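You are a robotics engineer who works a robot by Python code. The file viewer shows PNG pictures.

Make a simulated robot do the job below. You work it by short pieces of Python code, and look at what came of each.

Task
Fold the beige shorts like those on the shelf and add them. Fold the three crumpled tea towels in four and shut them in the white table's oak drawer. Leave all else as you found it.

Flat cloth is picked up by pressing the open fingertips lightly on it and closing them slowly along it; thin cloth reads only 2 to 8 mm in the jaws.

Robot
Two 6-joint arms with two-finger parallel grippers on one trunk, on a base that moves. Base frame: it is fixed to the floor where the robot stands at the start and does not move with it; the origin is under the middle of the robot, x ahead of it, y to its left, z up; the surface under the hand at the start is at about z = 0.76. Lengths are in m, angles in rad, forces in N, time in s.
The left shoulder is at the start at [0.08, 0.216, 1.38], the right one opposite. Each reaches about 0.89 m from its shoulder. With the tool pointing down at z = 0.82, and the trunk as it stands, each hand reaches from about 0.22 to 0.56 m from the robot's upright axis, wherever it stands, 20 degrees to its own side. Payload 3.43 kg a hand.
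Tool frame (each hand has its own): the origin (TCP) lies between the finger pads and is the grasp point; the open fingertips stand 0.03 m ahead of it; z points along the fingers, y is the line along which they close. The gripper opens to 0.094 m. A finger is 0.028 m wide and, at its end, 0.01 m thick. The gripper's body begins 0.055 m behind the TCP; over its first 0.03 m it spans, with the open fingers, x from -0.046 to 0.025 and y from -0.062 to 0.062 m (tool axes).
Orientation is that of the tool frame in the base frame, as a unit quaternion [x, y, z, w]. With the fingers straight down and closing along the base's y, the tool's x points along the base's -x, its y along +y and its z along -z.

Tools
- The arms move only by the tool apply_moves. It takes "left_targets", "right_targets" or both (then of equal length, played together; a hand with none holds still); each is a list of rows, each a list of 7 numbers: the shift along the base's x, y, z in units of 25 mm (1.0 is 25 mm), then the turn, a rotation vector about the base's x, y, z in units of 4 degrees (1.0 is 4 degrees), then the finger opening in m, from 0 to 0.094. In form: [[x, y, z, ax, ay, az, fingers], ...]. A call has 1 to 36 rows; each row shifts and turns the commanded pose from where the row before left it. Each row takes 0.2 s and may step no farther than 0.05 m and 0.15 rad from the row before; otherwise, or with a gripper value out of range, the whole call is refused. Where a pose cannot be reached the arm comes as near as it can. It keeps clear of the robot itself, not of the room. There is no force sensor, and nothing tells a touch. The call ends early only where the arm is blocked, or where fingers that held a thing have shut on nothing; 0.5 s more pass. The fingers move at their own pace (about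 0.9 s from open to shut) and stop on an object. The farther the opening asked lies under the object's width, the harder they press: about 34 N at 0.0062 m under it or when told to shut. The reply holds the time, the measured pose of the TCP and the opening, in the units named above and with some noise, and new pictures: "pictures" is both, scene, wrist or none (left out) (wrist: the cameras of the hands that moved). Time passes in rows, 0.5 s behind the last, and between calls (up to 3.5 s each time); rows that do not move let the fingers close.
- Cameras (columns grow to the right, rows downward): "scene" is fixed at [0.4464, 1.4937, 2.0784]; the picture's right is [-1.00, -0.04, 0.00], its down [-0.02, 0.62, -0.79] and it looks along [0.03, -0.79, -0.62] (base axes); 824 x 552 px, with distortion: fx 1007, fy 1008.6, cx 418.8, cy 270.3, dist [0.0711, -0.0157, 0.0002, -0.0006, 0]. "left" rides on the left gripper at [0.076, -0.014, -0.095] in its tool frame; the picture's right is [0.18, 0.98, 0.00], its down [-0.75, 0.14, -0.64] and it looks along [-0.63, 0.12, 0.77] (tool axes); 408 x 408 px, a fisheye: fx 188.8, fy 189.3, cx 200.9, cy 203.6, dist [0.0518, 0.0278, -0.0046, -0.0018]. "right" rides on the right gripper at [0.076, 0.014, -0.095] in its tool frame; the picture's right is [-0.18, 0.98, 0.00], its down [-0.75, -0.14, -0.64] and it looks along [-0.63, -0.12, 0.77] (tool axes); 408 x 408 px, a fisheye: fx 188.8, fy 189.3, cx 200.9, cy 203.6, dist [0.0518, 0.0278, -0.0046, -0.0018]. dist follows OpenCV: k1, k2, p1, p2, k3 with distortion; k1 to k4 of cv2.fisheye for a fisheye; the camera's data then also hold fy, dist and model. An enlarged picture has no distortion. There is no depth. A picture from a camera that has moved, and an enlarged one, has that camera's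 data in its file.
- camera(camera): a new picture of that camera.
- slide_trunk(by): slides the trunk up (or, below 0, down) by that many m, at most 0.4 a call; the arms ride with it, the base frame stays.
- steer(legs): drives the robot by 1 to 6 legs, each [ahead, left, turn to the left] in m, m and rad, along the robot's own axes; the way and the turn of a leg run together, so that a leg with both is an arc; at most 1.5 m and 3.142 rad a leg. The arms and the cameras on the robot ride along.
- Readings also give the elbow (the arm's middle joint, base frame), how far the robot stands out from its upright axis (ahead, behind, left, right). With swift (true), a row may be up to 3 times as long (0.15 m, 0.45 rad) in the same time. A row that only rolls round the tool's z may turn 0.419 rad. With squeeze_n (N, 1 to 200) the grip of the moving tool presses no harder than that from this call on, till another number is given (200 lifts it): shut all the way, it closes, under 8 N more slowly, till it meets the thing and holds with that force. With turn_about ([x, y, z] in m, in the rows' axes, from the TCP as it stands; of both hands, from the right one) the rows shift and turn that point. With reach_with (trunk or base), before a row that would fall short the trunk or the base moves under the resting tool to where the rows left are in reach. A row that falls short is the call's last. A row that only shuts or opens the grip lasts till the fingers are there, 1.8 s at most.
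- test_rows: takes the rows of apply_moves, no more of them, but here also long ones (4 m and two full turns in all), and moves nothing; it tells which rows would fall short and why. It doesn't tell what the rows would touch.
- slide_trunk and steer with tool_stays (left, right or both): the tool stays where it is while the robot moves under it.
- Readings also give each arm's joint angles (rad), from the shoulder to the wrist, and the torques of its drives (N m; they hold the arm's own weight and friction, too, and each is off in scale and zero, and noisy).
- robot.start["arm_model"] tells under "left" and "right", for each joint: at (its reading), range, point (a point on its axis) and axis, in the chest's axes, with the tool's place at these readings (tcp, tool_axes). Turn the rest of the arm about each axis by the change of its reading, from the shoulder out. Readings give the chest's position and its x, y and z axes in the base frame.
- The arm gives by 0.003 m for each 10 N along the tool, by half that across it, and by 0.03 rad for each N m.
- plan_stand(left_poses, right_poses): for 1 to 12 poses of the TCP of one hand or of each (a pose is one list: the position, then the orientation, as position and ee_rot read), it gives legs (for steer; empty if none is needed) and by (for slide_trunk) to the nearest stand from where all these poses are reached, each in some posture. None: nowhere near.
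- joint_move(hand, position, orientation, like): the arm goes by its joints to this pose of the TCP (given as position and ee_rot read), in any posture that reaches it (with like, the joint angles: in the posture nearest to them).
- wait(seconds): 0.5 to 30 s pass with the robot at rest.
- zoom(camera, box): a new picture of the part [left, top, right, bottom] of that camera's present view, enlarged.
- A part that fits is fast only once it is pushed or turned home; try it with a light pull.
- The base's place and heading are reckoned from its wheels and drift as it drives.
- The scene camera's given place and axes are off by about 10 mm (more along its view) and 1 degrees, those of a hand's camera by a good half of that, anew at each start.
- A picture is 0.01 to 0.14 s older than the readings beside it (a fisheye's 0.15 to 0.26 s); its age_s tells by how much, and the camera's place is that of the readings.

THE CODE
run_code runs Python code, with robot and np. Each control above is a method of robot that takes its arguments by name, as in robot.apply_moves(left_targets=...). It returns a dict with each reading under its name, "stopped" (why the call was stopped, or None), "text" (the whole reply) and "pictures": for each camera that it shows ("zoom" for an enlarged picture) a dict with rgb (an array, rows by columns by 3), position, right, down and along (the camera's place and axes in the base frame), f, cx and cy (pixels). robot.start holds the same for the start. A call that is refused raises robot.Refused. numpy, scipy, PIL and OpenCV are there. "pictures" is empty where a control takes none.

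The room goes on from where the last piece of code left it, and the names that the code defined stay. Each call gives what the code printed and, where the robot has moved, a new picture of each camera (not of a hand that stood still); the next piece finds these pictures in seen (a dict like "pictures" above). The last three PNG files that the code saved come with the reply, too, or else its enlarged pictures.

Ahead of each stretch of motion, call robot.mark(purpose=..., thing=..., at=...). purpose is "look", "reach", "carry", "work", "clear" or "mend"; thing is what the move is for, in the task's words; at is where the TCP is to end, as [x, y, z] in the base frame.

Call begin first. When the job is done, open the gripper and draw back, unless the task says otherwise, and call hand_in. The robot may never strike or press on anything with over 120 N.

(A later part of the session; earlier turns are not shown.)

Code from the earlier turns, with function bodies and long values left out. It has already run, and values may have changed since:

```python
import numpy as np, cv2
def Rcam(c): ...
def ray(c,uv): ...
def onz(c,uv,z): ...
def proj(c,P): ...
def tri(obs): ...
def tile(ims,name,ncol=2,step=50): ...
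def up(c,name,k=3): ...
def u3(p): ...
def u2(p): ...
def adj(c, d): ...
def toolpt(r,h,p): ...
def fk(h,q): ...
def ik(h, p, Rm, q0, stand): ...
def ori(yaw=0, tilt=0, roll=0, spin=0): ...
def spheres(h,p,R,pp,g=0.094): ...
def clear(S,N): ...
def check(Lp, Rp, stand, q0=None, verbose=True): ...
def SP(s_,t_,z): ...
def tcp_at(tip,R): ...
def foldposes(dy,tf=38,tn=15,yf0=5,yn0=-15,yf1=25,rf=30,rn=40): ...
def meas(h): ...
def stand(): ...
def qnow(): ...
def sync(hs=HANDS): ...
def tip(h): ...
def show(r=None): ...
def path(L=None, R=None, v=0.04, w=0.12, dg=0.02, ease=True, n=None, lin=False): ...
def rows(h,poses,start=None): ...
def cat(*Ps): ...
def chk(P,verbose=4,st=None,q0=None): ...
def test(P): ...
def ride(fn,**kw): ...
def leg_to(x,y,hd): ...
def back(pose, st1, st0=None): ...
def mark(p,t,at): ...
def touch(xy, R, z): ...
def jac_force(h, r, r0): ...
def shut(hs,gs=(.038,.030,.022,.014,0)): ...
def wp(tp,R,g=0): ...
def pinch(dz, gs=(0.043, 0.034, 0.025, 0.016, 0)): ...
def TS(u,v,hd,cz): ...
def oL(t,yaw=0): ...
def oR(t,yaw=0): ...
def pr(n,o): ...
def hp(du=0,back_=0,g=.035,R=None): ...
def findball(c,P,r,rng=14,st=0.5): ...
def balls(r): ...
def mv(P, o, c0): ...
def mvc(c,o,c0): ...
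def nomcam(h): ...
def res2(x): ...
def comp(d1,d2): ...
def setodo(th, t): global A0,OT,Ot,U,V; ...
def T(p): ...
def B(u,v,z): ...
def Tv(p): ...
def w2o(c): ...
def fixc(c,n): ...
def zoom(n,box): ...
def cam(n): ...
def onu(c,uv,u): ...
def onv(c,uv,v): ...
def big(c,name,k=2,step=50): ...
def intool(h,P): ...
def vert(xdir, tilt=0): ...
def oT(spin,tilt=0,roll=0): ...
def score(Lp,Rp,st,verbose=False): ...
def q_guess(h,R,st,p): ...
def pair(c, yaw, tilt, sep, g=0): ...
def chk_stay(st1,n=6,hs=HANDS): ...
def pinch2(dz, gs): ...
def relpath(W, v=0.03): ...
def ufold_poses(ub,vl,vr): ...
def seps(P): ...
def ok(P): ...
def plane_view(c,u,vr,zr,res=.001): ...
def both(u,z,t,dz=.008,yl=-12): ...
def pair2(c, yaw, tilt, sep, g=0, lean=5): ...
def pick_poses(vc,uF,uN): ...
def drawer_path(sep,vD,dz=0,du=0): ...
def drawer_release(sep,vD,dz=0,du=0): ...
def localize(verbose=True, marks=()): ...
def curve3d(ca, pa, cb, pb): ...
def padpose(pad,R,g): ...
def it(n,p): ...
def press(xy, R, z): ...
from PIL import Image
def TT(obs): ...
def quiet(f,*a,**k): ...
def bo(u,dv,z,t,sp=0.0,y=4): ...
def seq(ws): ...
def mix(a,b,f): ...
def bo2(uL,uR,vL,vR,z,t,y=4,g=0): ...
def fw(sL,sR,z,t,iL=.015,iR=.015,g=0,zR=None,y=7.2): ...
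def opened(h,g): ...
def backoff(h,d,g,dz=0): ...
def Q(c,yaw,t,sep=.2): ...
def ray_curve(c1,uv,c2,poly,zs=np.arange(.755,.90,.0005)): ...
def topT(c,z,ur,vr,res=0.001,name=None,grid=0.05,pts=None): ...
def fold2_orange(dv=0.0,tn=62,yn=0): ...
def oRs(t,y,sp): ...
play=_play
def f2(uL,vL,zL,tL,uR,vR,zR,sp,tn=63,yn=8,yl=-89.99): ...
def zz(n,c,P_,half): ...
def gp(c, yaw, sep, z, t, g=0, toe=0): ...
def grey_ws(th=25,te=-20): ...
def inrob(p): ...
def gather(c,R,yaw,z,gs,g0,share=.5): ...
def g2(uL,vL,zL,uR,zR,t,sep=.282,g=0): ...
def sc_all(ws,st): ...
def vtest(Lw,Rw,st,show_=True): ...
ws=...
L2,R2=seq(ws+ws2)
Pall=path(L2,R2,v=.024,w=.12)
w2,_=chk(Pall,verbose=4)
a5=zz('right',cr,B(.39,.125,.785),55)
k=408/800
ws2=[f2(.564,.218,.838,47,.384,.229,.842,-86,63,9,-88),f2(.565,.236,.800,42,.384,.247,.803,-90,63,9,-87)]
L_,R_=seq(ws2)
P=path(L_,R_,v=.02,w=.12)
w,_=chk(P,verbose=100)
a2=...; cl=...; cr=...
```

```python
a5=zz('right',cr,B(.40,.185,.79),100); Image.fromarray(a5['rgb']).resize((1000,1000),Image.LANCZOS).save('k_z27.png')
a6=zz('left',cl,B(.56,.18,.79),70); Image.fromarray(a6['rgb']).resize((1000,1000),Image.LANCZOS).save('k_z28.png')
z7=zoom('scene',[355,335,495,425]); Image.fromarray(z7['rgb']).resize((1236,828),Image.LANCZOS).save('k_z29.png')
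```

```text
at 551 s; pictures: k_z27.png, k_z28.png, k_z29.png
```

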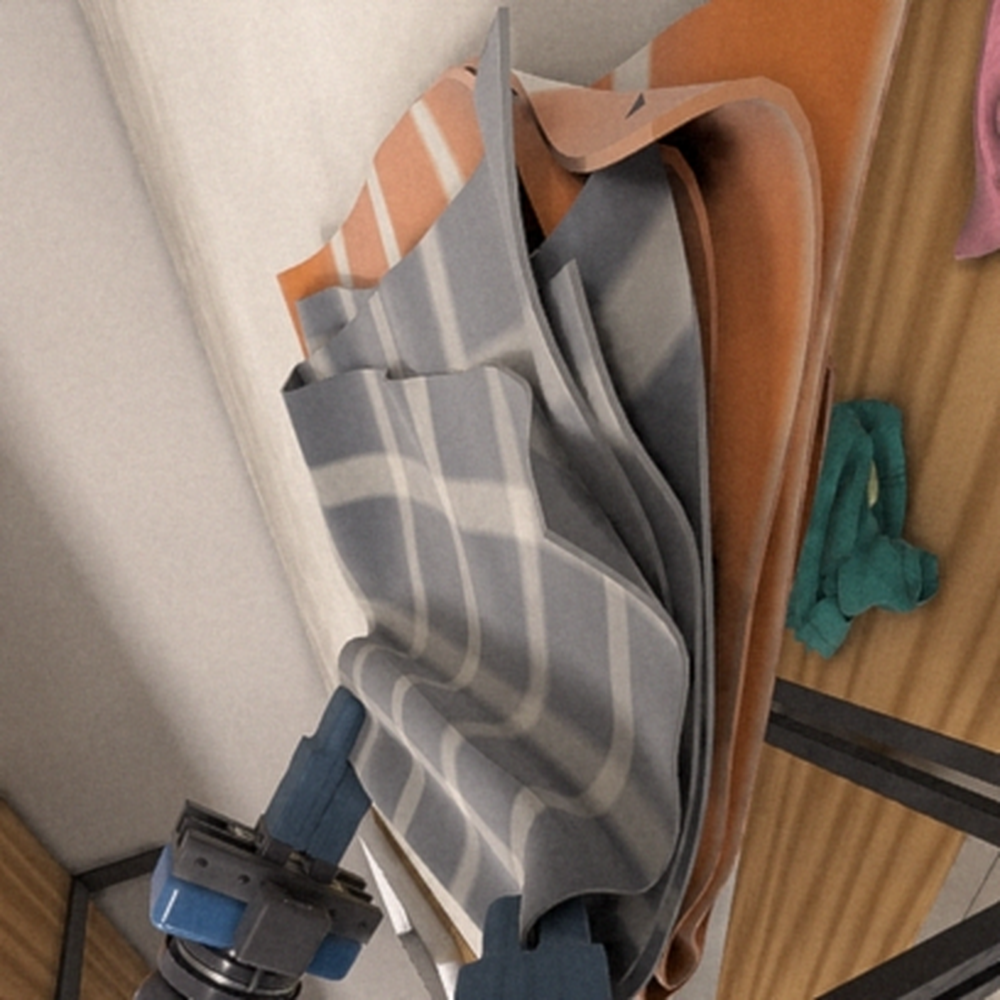

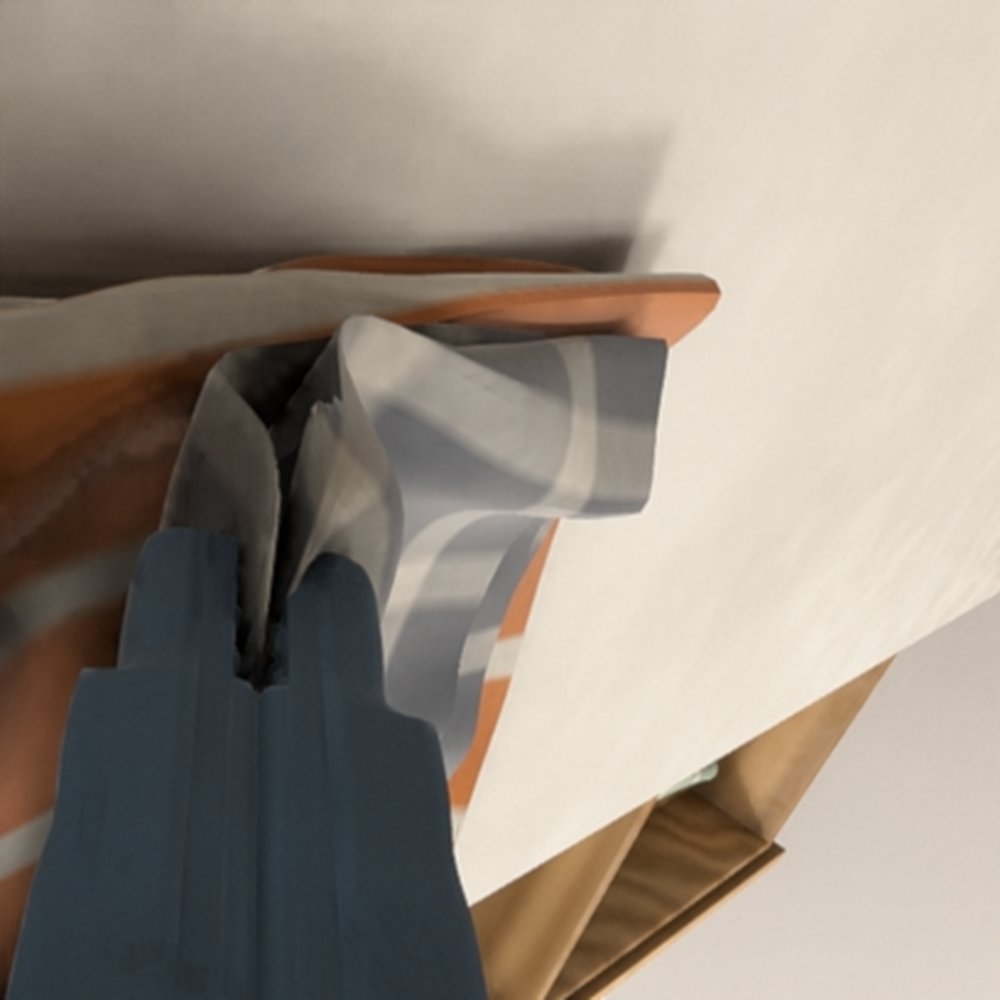

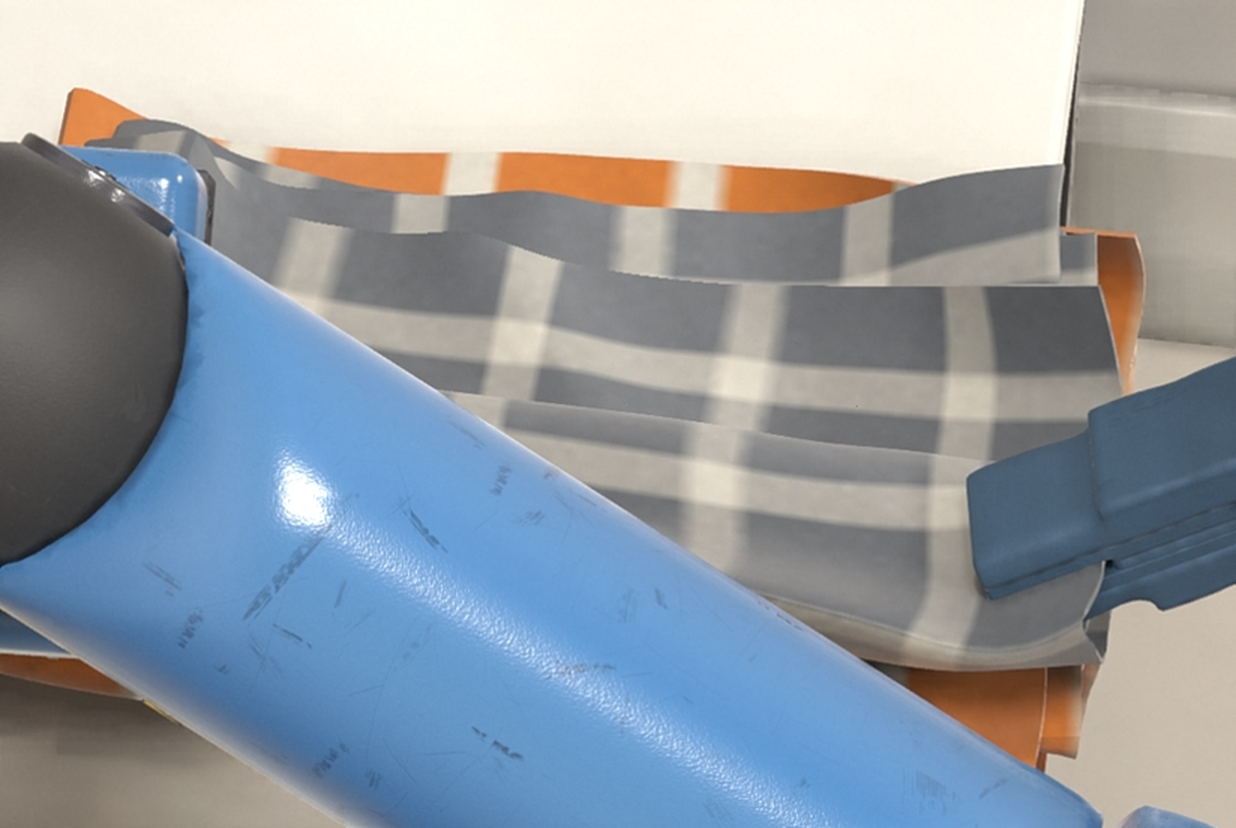

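```python
k5=408/1000; k7=z7['rgb'].shape[1]/1236
for nm,p5,p7 in [('top near',(545,533),(1100,286)),('top near alt',(528,385),(1100,286)),('2nd near',(503,8),(1062,165)),('3rd near',(573,263),(1095,236)),('orange far',(278,273),(75,90))]:
    print(nm,TT([(a5,(p5[0]*k5,p5[1]*k5)),(z7,(p7[0]*k7,p7[1]*k7))]))
print('far top corner',TT([(a5,(285*k5,388*k5)),(a6,(667*k5,340*k5))]))
poly=[(x*k5,y*k5) for x,y in [(300,388),(345,372),(400,378),(450,372),(497,368),(528,385),(535,470),(545,533)]]
for uv in [(320,222),(535,255),(757,283),(967,286)]:
    print('top edge',ray_curve(z7,(uv[0]*k7,uv[1]*k7),a5,poly))
poly=[(x*k5,y*k5) for x,y in [(305,360),(350,320),(380,285),(420,240),(470,185),(485,150),(480,90),(503,8)]]
for uv in [(420,196),(640,208),(867,200)]:
    print('2nd edge',ray_curve(z7,(uv[0]*k7,uv[1]*k7),a5,poly))
```

```text
top near (array([0.3676, 0.1601, 0.7992]), array([0.0011, 0.0011]))
top near alt (array([0.3697, 0.1479, 0.7944]), array([0.004, 0.004]))
2nd near (array([0.3794, 0.1163, 0.7925]), array([0.0008, 0.0008]))
3rd near (array([0.3705, 0.1351, 0.7903]), array([0.0009, 0.0009]))
orange far (array([0.5952, 0.1068, 0.7769]), array([0., 0.]))
far top corner (array([0.5906, 0.1336, 0.7868]), array([0.0004, 0.0004]))
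top edge (array([0.5368, 0.135 , 0.772 ]), np.float64(0.0))
top edge (array([0.4897, 0.1388, 0.7725]), np.float64(0.0))
top edge (array([0.4416, 0.1408, 0.773 ]), np.float64(0.5))
top edge (array([0.3965, 0.1466, 0.784 ]), np.float64(0.4))
2nd edge (array([0.517 , 0.122 , 0.7705]), np.float64(0.3))
2nd edge (array([0.4694, 0.1197, 0.7715]), np.float64(0.0))
2nd edge (array([0.4203, 0.1233, 0.784 ]), np.float64(0.4))
at 551 s; pictures: none, as the robot has not moved
```

```python
for cand in [f2(.566,.263,.798,45,.386,.265,.799,-100,63,12,-86),f2(.566,.263,.798,45,.386,.265,.799,-97,63,16,-86)]:
    P=path([cand[0]],[cand[1]],v=.008,w=.05)
    w,_=chk(P,verbose=100); o_=ok(P); print(o_)
    if w>0 and o_: break
if w>0 and o_:
    play(P); show()
    cr=cam('right'); cl=cam('left')
    a5=zz('right',cr,B(.40,.195,.79),110); a6=zz('left',cl,B(.56,.2,.79),80)
    Image.fromarray(np.hstack([a5['rgb'],a6['rgb']])).resize((1600,800),Image.LANCZOS).save('k_z30.png')
    z7=zoom('scene',[355,335,495,428]); Image.fromarray(z7['rgb']).resize((1236,821),Image.LANCZOS).save('k_z31.png')
```

```text
0 l e0.000 q[ 0.58 -0.03  2.02  0.71 -1.71 -2.67] dq0.02 m0.30 (0.062, 'table', 'body') | r e0.000 q[-0.99 -0.27  2.04 -0.05 -0.67 -1.53] dq0.02 m0.52 (0.075, 'table', 'finger') | arms 0.125 upper/body
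 5 l e0.000 q[ 0.68 -0.06  2.02  0.78 -1.72 -2.74] dq0.01 m0.27 (0.055, 'table', 'body') | r e0.000 q[-1.01 -0.26  2.02 -0.01 -0.66 -1.73] dq0.02 m0.55 (0.071, 'table', 'finger') | arms 0.120 upper/body
rows 6 worst 0.04
True
t 552.8 stopped None stand [ 0.0472  0.3738 -0.858   1.2412]
left p [0.5806 0.2529 0.8189] T [0.5634 0.2843 0.8189] err [-1.1  0.2 -0.3] rot [-0.   0.1 -0.1] g 0.0038 q [ 0.67 -0.08  2.04  0.78 -1.72 -2.73] tq [0.93 6.02 8.25 0.46 0.62 0.06]
right p [0.3758 0.2396 0.8119] T [0.3598 0.2587 0.8119] err [-0.1 -0.7 -0.7] rot [ 0.1 -0.2  0.1] g 0.0027 q [-1.01 -0.28  2.03  0.   -0.65 -1.74] tq [ 0.53  4.91  8.4   0.17  1.07 -0.17]
at 553 s; pictures: scene, right, left, k_z30.png, k_z31.png
```

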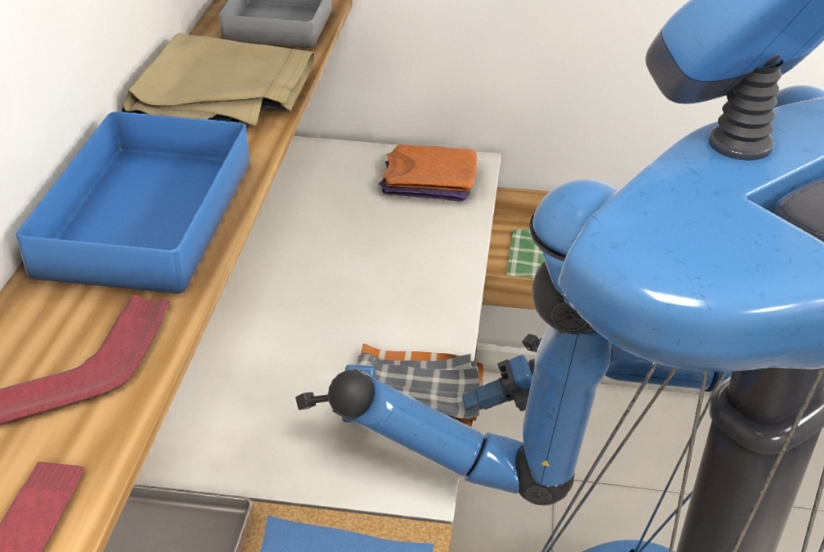

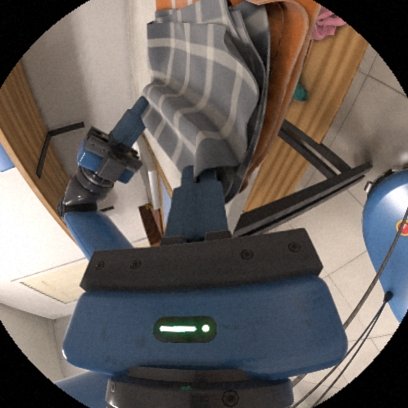

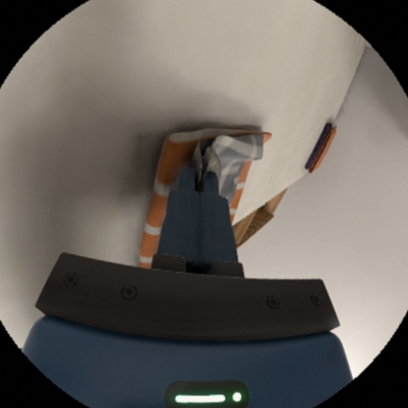

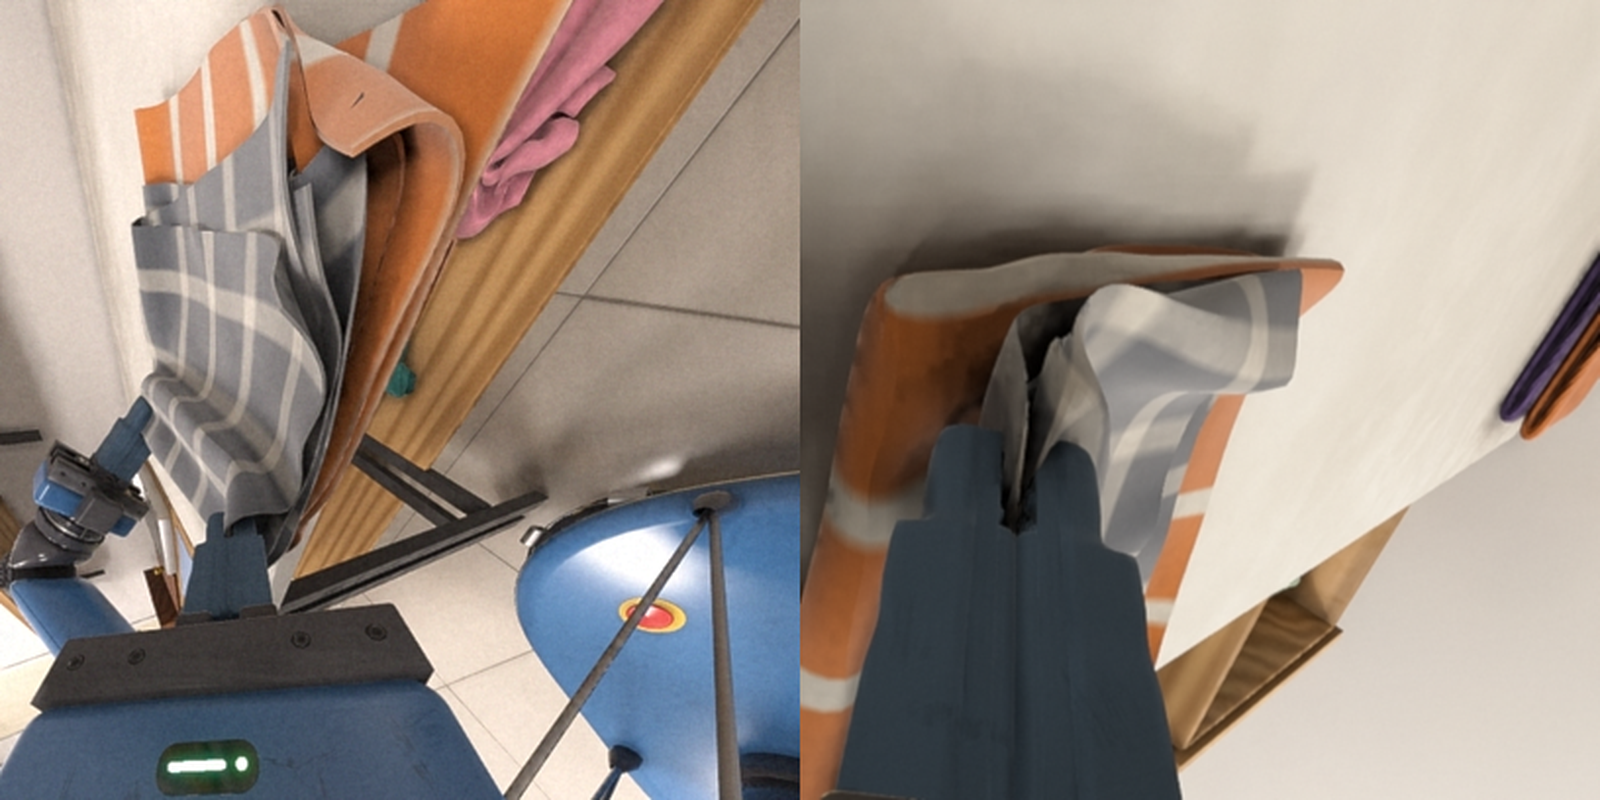

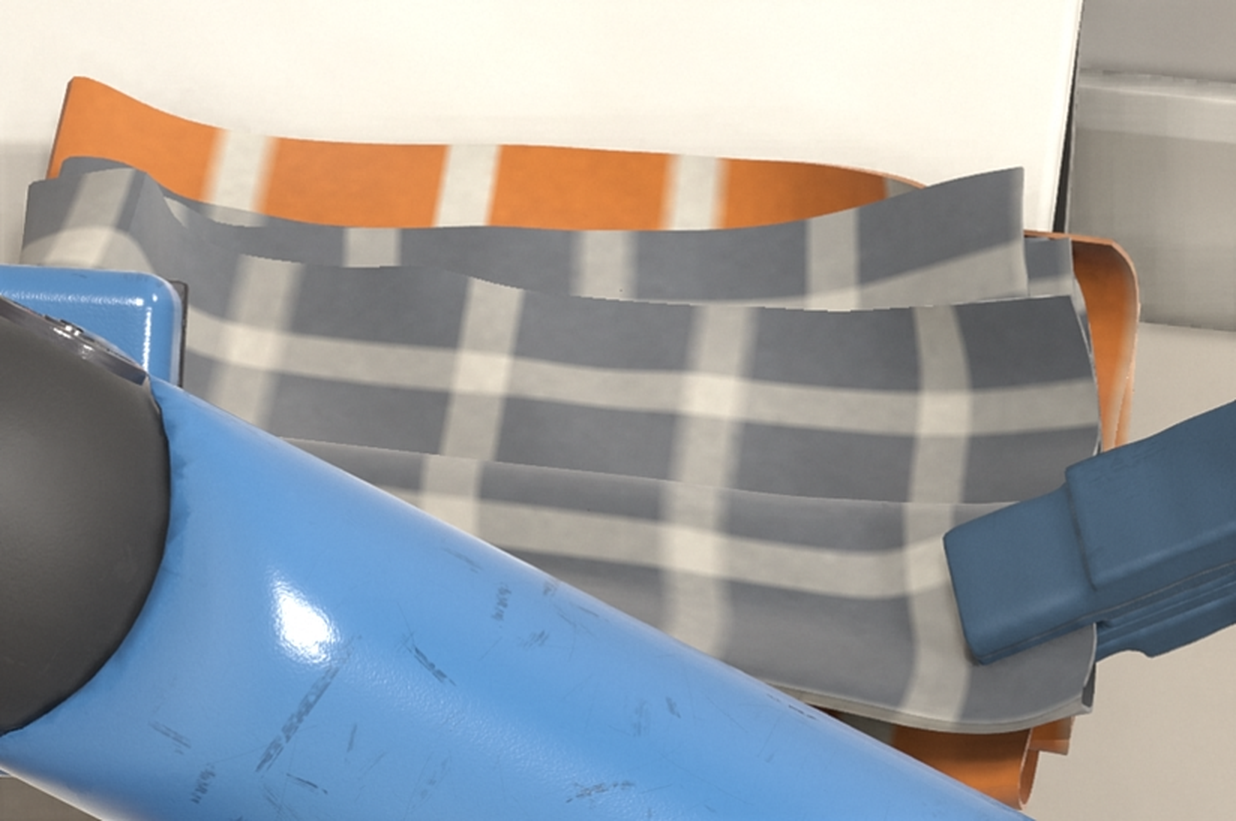

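```python
mark('mend','grey tea towel',B(.475,.24,.79))
ws=[f2(.565,.250,.797,46,.384,.254,.798,-96,64,11,-86),f2(.563,.238,.788,48,.381,.243,.791,-92,66,10,-87)]
L_,R_=seq(ws); P=path(L_,R_,v=.008,w=.05)
w,_=chk(P,verbose=100); o_=ok(P); print(o_)
if w>0 and o_:
    play(P); show()
    cr=cam('right'); cl=cam('left')
    a5=zz('right',cr,B(.40,.18,.79),110); a6=zz('left',cl,B(.56,.2,.79),80)
    Image.fromarray(np.hstack([a5['rgb'],a6['rgb']])).resize((1600,800),Image.LANCZOS).save('k_z32.png')
    z7=zoom('scene',[355,335,495,428]); Image.fromarray(z7['rgb']).resize((1236,821),Image.LANCZOS).save('k_z33.png')
```

```text
0 l e0.000 q[ 0.67 -0.06  2.02  0.78 -1.71 -2.73] dq0.02 m0.27 (0.055, 'table', 'body') | r e0.000 q[-1.01 -0.26  2.02 -0.01 -0.66 -1.72] dq0.02 m0.54 (0.071, 'table', 'finger') | arms 0.122 upper/body
 4 l e0.000 q[ 0.63 -0.07  1.97  0.81 -1.63 -2.75] dq0.01 m0.25 (0.04, 'table', 'body') | r e0.000 q[-0.96 -0.3   1.99  0.02 -0.54 -1.63] dq0.02 m0.57 (0.066, 'table', 'finger') | arms 0.138 upper/body
rows 5 worst 0.037
True
t 554.4 stopped None stand [ 0.0472  0.3738 -0.858   1.2412]
left p [0.5765 0.2297 0.808 ] T [0.5607 0.2609 0.808 ] err [-1.1  0.7 -0.1] rot [-0.2 -0.   0.1] g 0.0038 q [ 0.62 -0.08  1.98  0.82 -1.63 -2.75] tq [1.24 5.64 8.98 0.57 0.76 0.04]
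right p [0.3687 0.2191 0.8033] T [0.3539 0.2379 0.8033] err [-0.1 -0.4  0.1] rot [-0.2  0.   0.3] g 0.0027 q [-0.95 -0.32  2.01  0.04 -0.54 -1.65] tq [-0.11  3.68  8.08  0.11  0.79 -0.11]
at 554 s; pictures: scene, right, left, k_z32.png, k_z33.png
```

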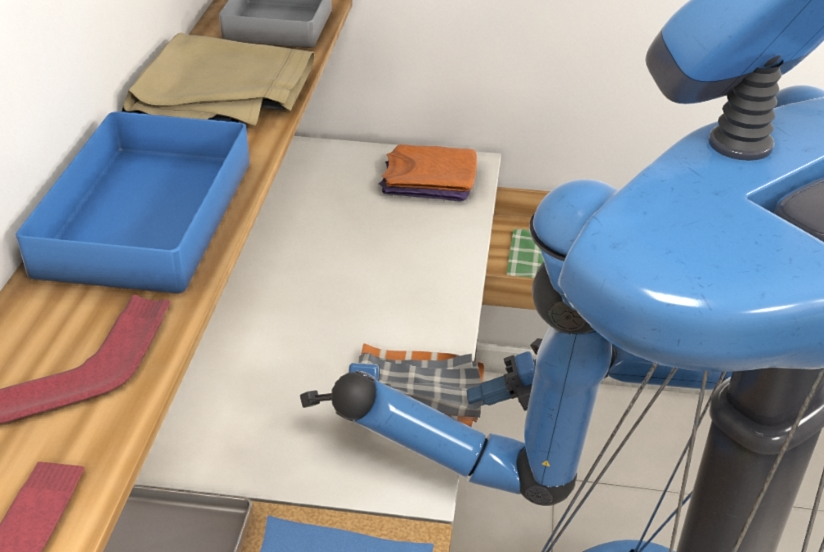

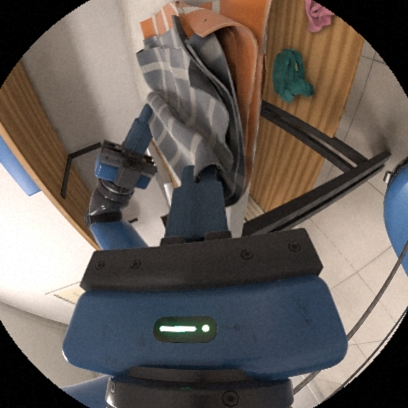

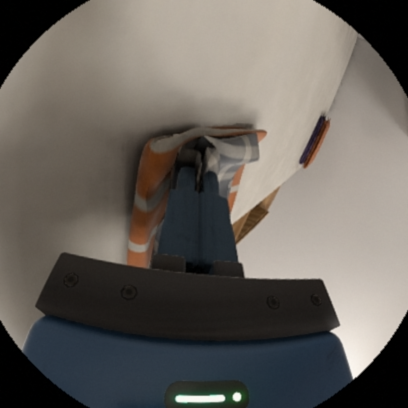

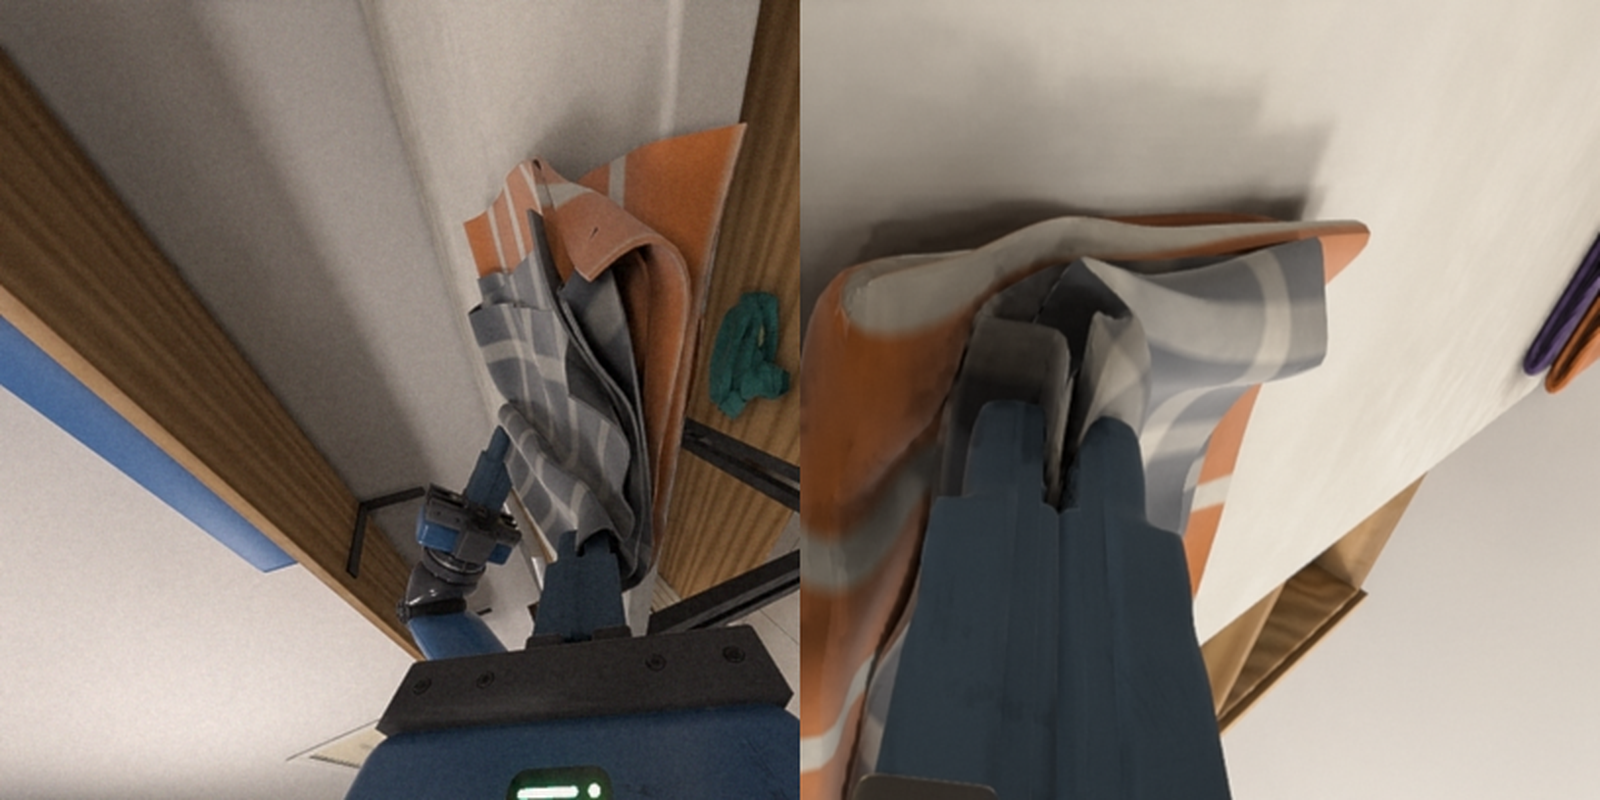

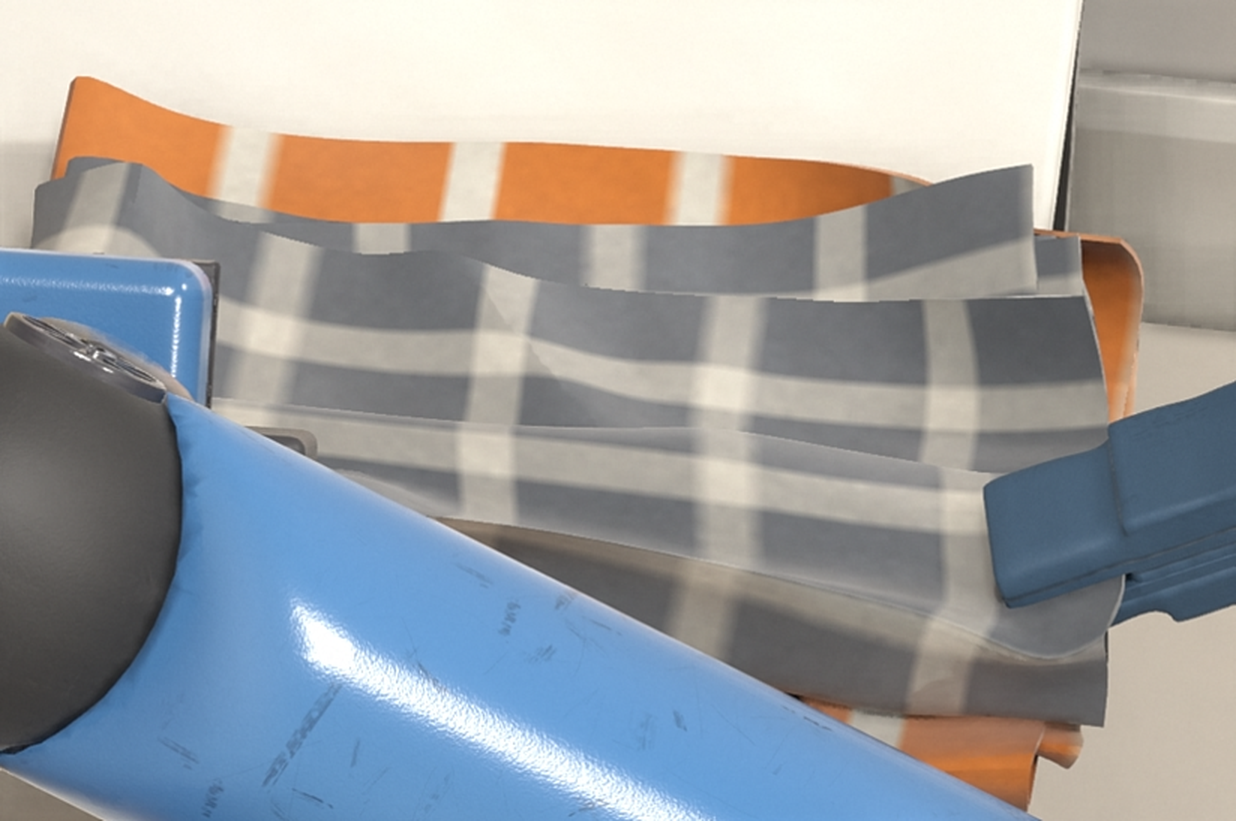

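```python
mark('mend','grey tea towel',B(.47,.065,.915))
ws=[f2(.564,.232,.835,46,.384,.24,.84,-86,63,9,-88),f2(.564,.195,.885,53,.384,.198,.895,-76,62,8,-89),f2(.562,.14,.914,58,.383,.14,.926,-64,59,6),f2(.561,.095,.914,60,.383,.09,.931,-58,58,6),f2(.561,.068,.906,61,.383,.058,.926,-57,58,6)]
L_,R_=seq(ws); P=path(L_,R_,v=.026,w=.12)
w,_=chk(P,verbose=100); o_=ok(P); print(o_)
if w>0 and o_:
    play(P); show()
    cr=cam('right'); cl=cam('left')
    a2=zz('right',cr,tip('right'),130); a3=zz('left',cl,tip('left'),140)
    Image.fromarray(np.hstack([a2['rgb'],a3['rgb']])).resize((1600,800),Image.LANCZOS).save('k_z34.png')
    zs=zoom('scene',[330,250,520,430]); Image.fromarray(zs['rgb']).save('k_z35.png')
    a5=zz('right',cr,B(.385,.10,.775),45); Image.fromarray(a5['rgb']).resize((816,816),Image.LANCZOS).save('k_z36.png')
```

```text
0 l e0.000 q[ 0.63 -0.06  2.    0.81 -1.66 -2.73] dq0.03 m0.28 (0.051, 'table', 'body') | r e0.000 q[-0.96 -0.29  2.03  0.01 -0.59 -1.59] dq0.06 m0.54 (0.074, 'table', 'finger') | arms 0.135 upper/body
11 l e0.000 q[ 0.26  0.14  1.97  0.86 -1.44 -2.41] dq0.03 m0.57 (0.091, 'table', 'upper') | r e0.000 q[-0.34 -0.05  2.3   0.48 -1.35 -1.43] dq0.03 m0.26 (0.18, 'grey', 'finger') | arms 0.175 body/finger
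rows 12 worst 0.029
True
t 557.5 stopped None stand [ 0.0472  0.3738 -0.858   1.2412]
left p [0.566  0.0631 0.9205] T [0.5603 0.094  0.9205] err [-0.7 -0.2 -0. ] rot [-0.1  0.2  0.1] g 0.0038 q [ 0.25  0.13  1.98  0.86 -1.43 -2.4 ] tq [1.47 8.3  8.86 0.45 1.05 0.07]
right p [0.361  0.036  0.9415] T [0.3573 0.0546 0.9415] err [-0.5 -0.7 -0.4] rot [-0.1 -0.2  0.1] g 0.0027 q [-0.32 -0.06  2.31  0.5  -1.35 -1.44] tq [0.26 7.35 7.31 0.43 0.89 0.02]
at 559 s; pictures: scene, right, left, k_z34.png, k_z35.png, k_z36.png
```

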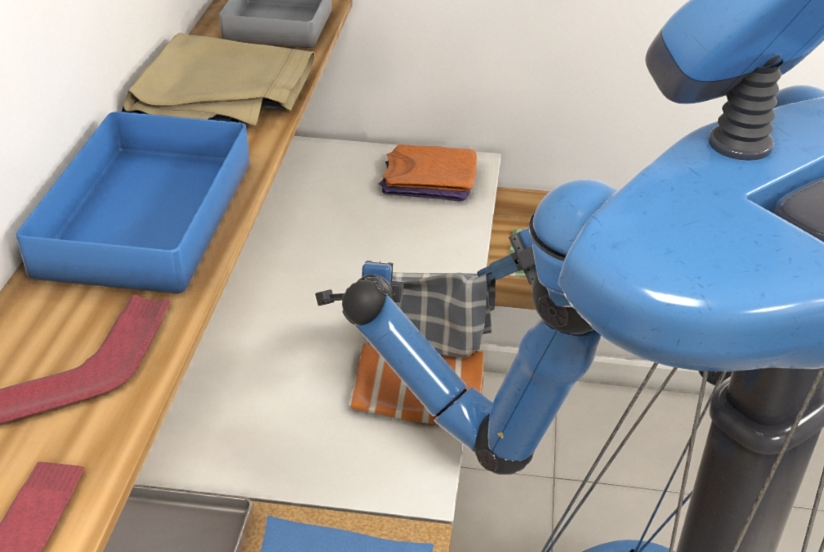

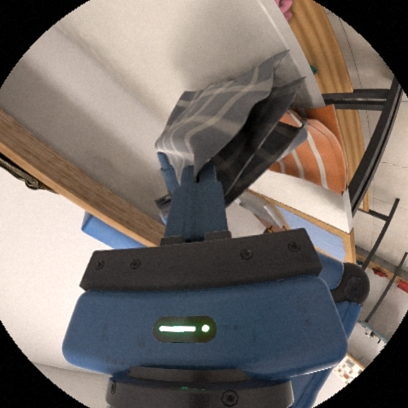

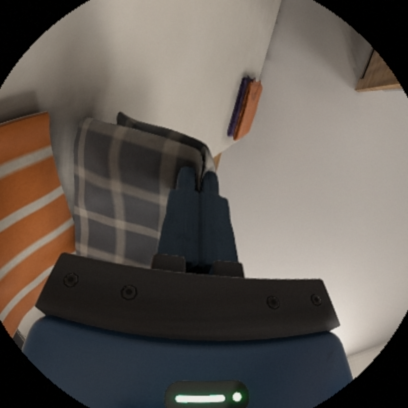

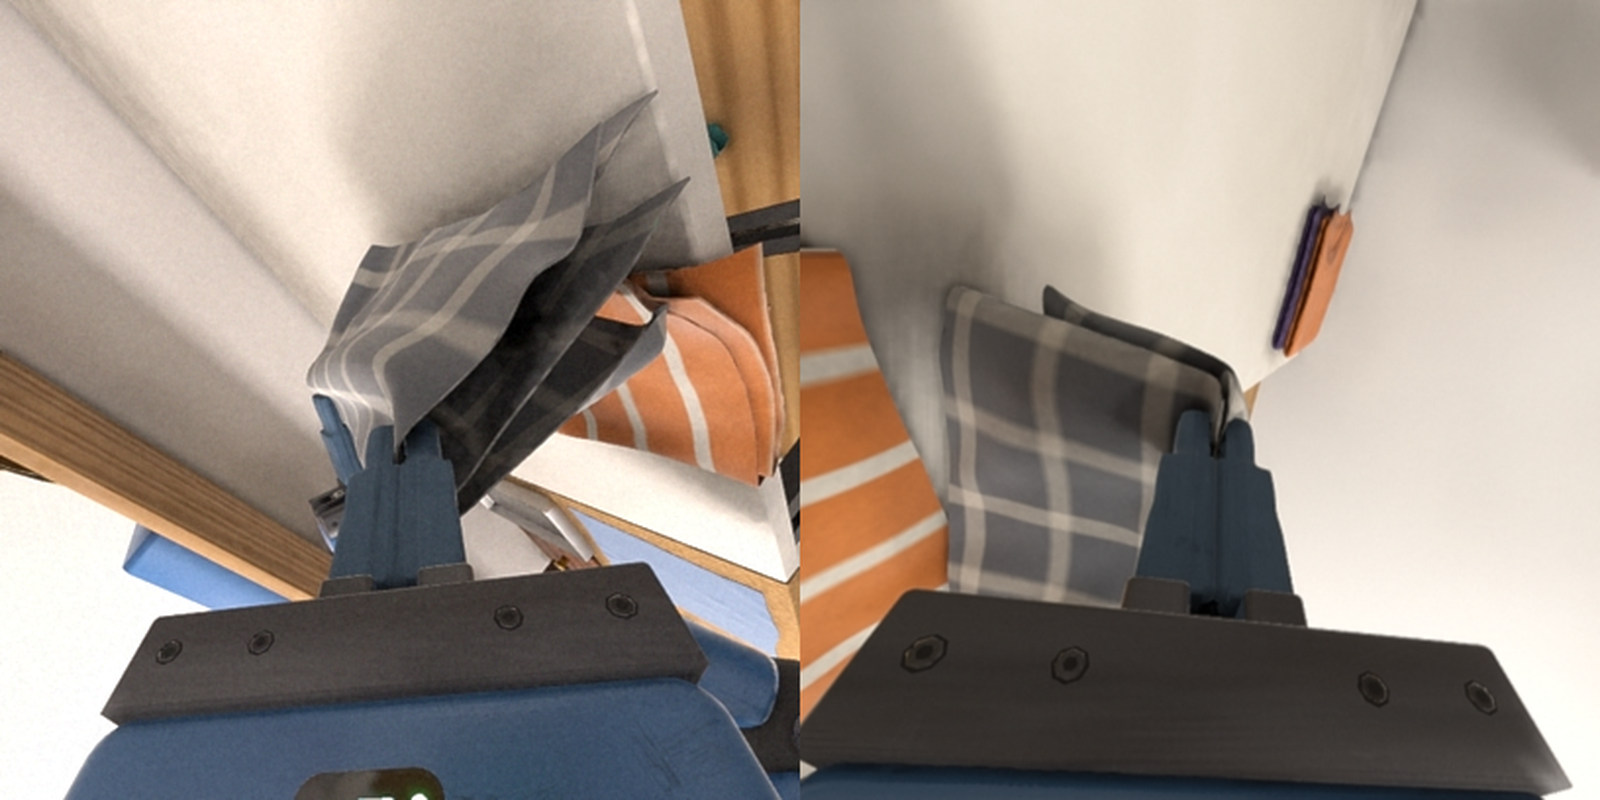

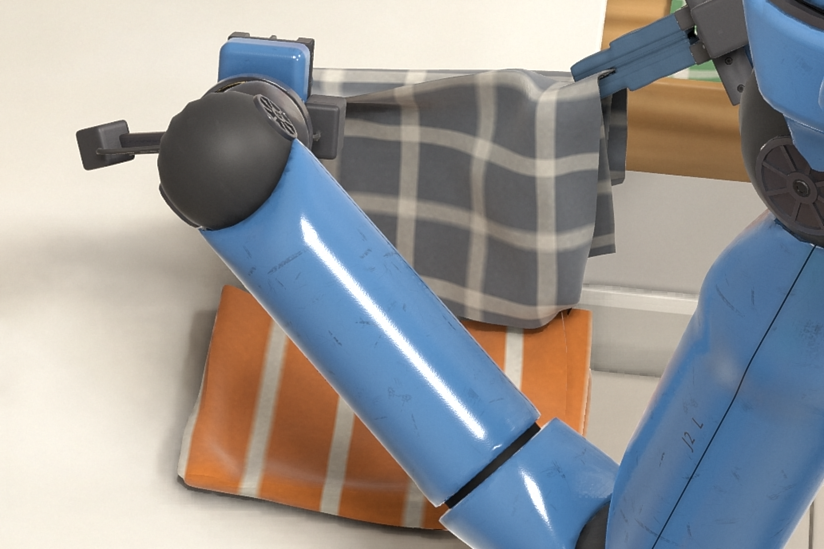

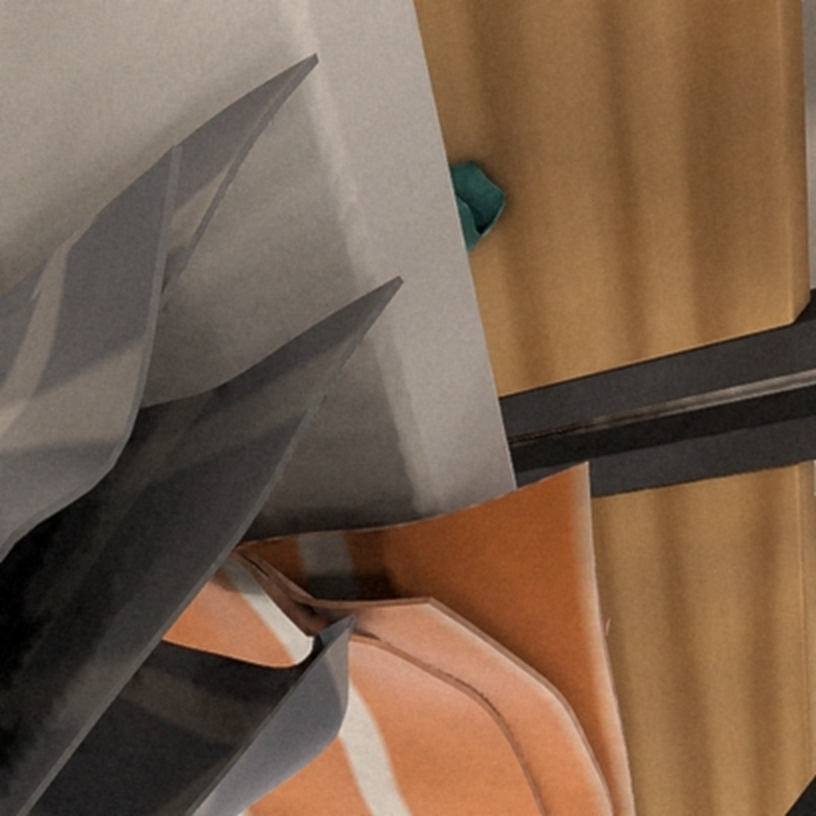

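```python
k=408/800; k5=408/816
poly=[((x-800)*k,y*k) for x,y in [(950,290),(940,340),(942,420),(948,490),(947,590)]]
for uv in [(468,319),(490,324),(515,327)]:
    print('L',uv,ray_curve(zs,uv,a3,poly))
poly=[(x*k5,y*k5) for x,y in [(165,642),(230,660),(290,667),(312,660),(316,638),(352,617)]]
for uv in [(468,319),(490,324),(515,327),(540,326),(560,312),(575,305)]:
    print('R',uv,ray_curve(zs,uv,a5,poly))
print('3rd corner',TT([(zs,(614,252)),(a5,(401*k5,279*k5))]))
for z_ in (.765,.772,.78):
    print(z_,'far-left',np.round(T(np.ravel(onz(a3,((952-800)*k,288*k),z_))),3),'far-right',np.round(T(np.ravel(onz(a3,((1046-800)*k,286*k),z_))),3))
z8=zoom('scene',[450,335,490,362]); Image.fromarray(z8['rgb']).save('k_z37.png')
a7=zz('right',cr,B(.39,.115,.78),20); Image.fromarray(a7['rgb']).resize((816,816),Image.LANCZOS).save('k_z38.png')
topT(zs,.772,(.33,.66),(.05,.32),res=.0005,name='k_t16.png')
```

```text
L (468, 319) (array([0.4388, 0.1276, 0.789 ]), np.float64(0.1))
L (490, 324) (array([0.425 , 0.1284, 0.7875]), np.float64(1.9))
L (515, 327) (array([0.4099, 0.1228, 0.782 ]), np.float64(7.2))
R (468, 319) (array([0.4395, 0.12  , 0.782 ]), np.float64(25.6))
R (490, 324) (array([0.4255, 0.1225, 0.782 ]), np.float64(0.0))
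R (515, 327) (array([0.4097, 0.1261, 0.785 ]), np.float64(0.5))
R (540, 326) (array([0.3944, 0.1261, 0.788 ]), np.float64(0.6))
R (560, 312) (array([0.383 , 0.1198, 0.7955]), np.float64(0.2))
R (575, 305) (array([0.3744, 0.1126, 0.796 ]), np.float64(0.7))
3rd corner (array([0.3523, 0.0579, 0.7926]), array([0.0026, 0.0026]))
0.765 far-left [0.58  0.073 0.765] far-right [0.577 0.022 0.765]
0.772 far-left [0.582 0.077 0.772] far-right [0.579 0.027 0.772]
0.78 far-left [0.584 0.081 0.78 ] far-right [0.582 0.034 0.78 ]
at 559 s; pictures: k_z37.png, k_z38.png, k_t16.png
```

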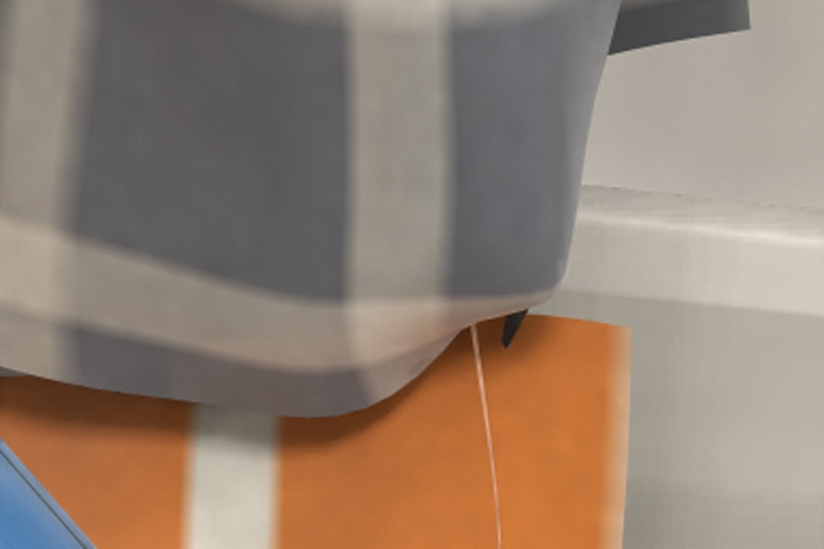

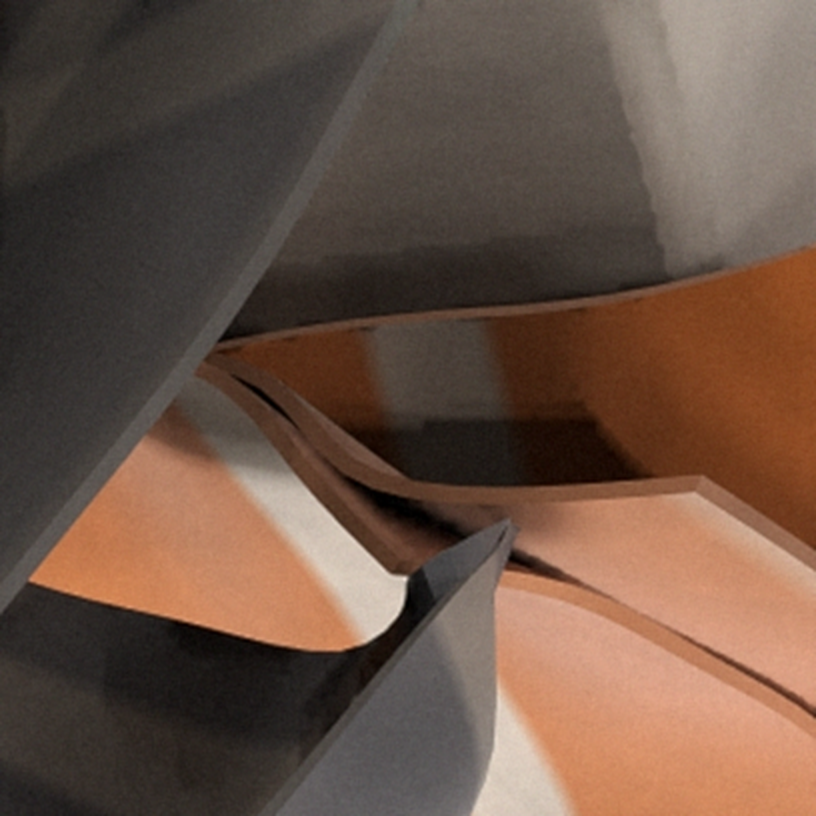

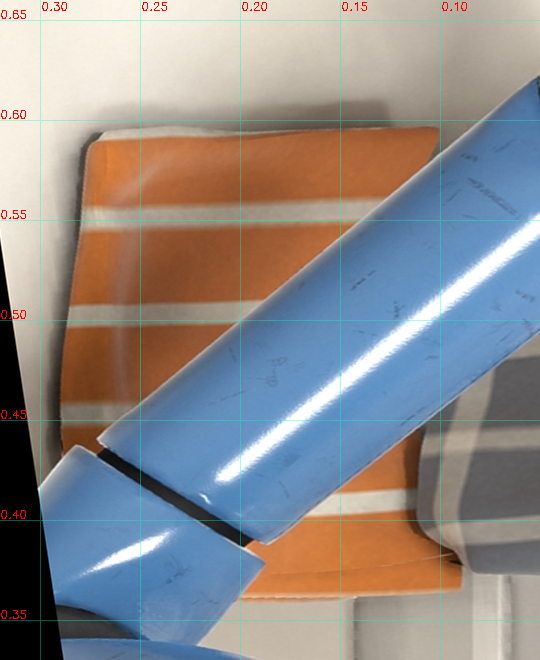

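```python
mark('work','grey tea towel',B(.475,.245,.795))
ws=[f2(.561,.088,.894,61,.383,.083,.914,-58,58,6),f2(.562,.118,.887,60,.384,.118,.903,-63,59,6),f2(.563,.155,.875,57,.384,.16,.886,-70,60,7)]
L_,R_=seq(ws); P=path(L_,R_,v=.02,w=.12)
w,_=chk(P,verbose=100); o_=ok(P); print(o_)
if w>0 and o_:
    play(P); show()
    cr=cam('right'); cl=cam('left')
    a2=zz('right',cr,B(.42,.12,.80),95); a3=zz('left',cl,B(.55,.12,.80),90)
    Image.fromarray(np.hstack([a2['rgb'],a3['rgb']])).resize((1600,800),Image.LANCZOS).save('k_z39.png')
    zs=zoom('scene',[330,270,520,450]); Image.fromarray(zs['rgb']).save('k_z40.png')
```

```text
0 l e0.000 q[ 0.28  0.13  1.97  0.87 -1.44 -2.43] dq0.03 m0.57 (0.092, 'table', 'upper') | r e0.000 q[-0.36 -0.06  2.3   0.47 -1.33 -1.43] dq0.04 m0.26 (0.179, 'grey', 'finger') | arms 0.174 body/finger
 6 l e0.000 q[ 0.46  0.04  2.03  0.91 -1.6  -2.54] dq0.01 m0.41 (0.1, 'table', 'upper') | r e0.000 q[-0.68 -0.2   2.29  0.24 -1.06 -1.46] dq0.03 m0.28 (0.153, 'table', 'body') | arms 0.168 body/finger
rows 7 worst 0.038
True
t 560.7 stopped None stand [ 0.0472  0.3738 -0.858   1.2412]
left p [0.5732 0.1494 0.8909] T [0.5623 0.1806 0.8909] err [-0.7  0.5 -0.4] rot [-0.1  0.2  0.2] g 0.0038 q [ 0.45  0.03  2.05  0.91 -1.59 -2.53] tq [0.33 7.35 8.12 0.51 0.94 0.06]
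right p [0.3674 0.1381 0.8999] T [0.3575 0.1569 0.8999] err [-0.7  0.1 -1.1] rot [ 0.1 -0.   0.2] g 0.0027 q [-0.67 -0.22  2.3   0.25 -1.06 -1.47] tq [ 0.58  5.72  8.32  0.37  0.9  -0.15]
at 561 s; pictures: scene, right, left, k_z39.png, k_z40.png
```

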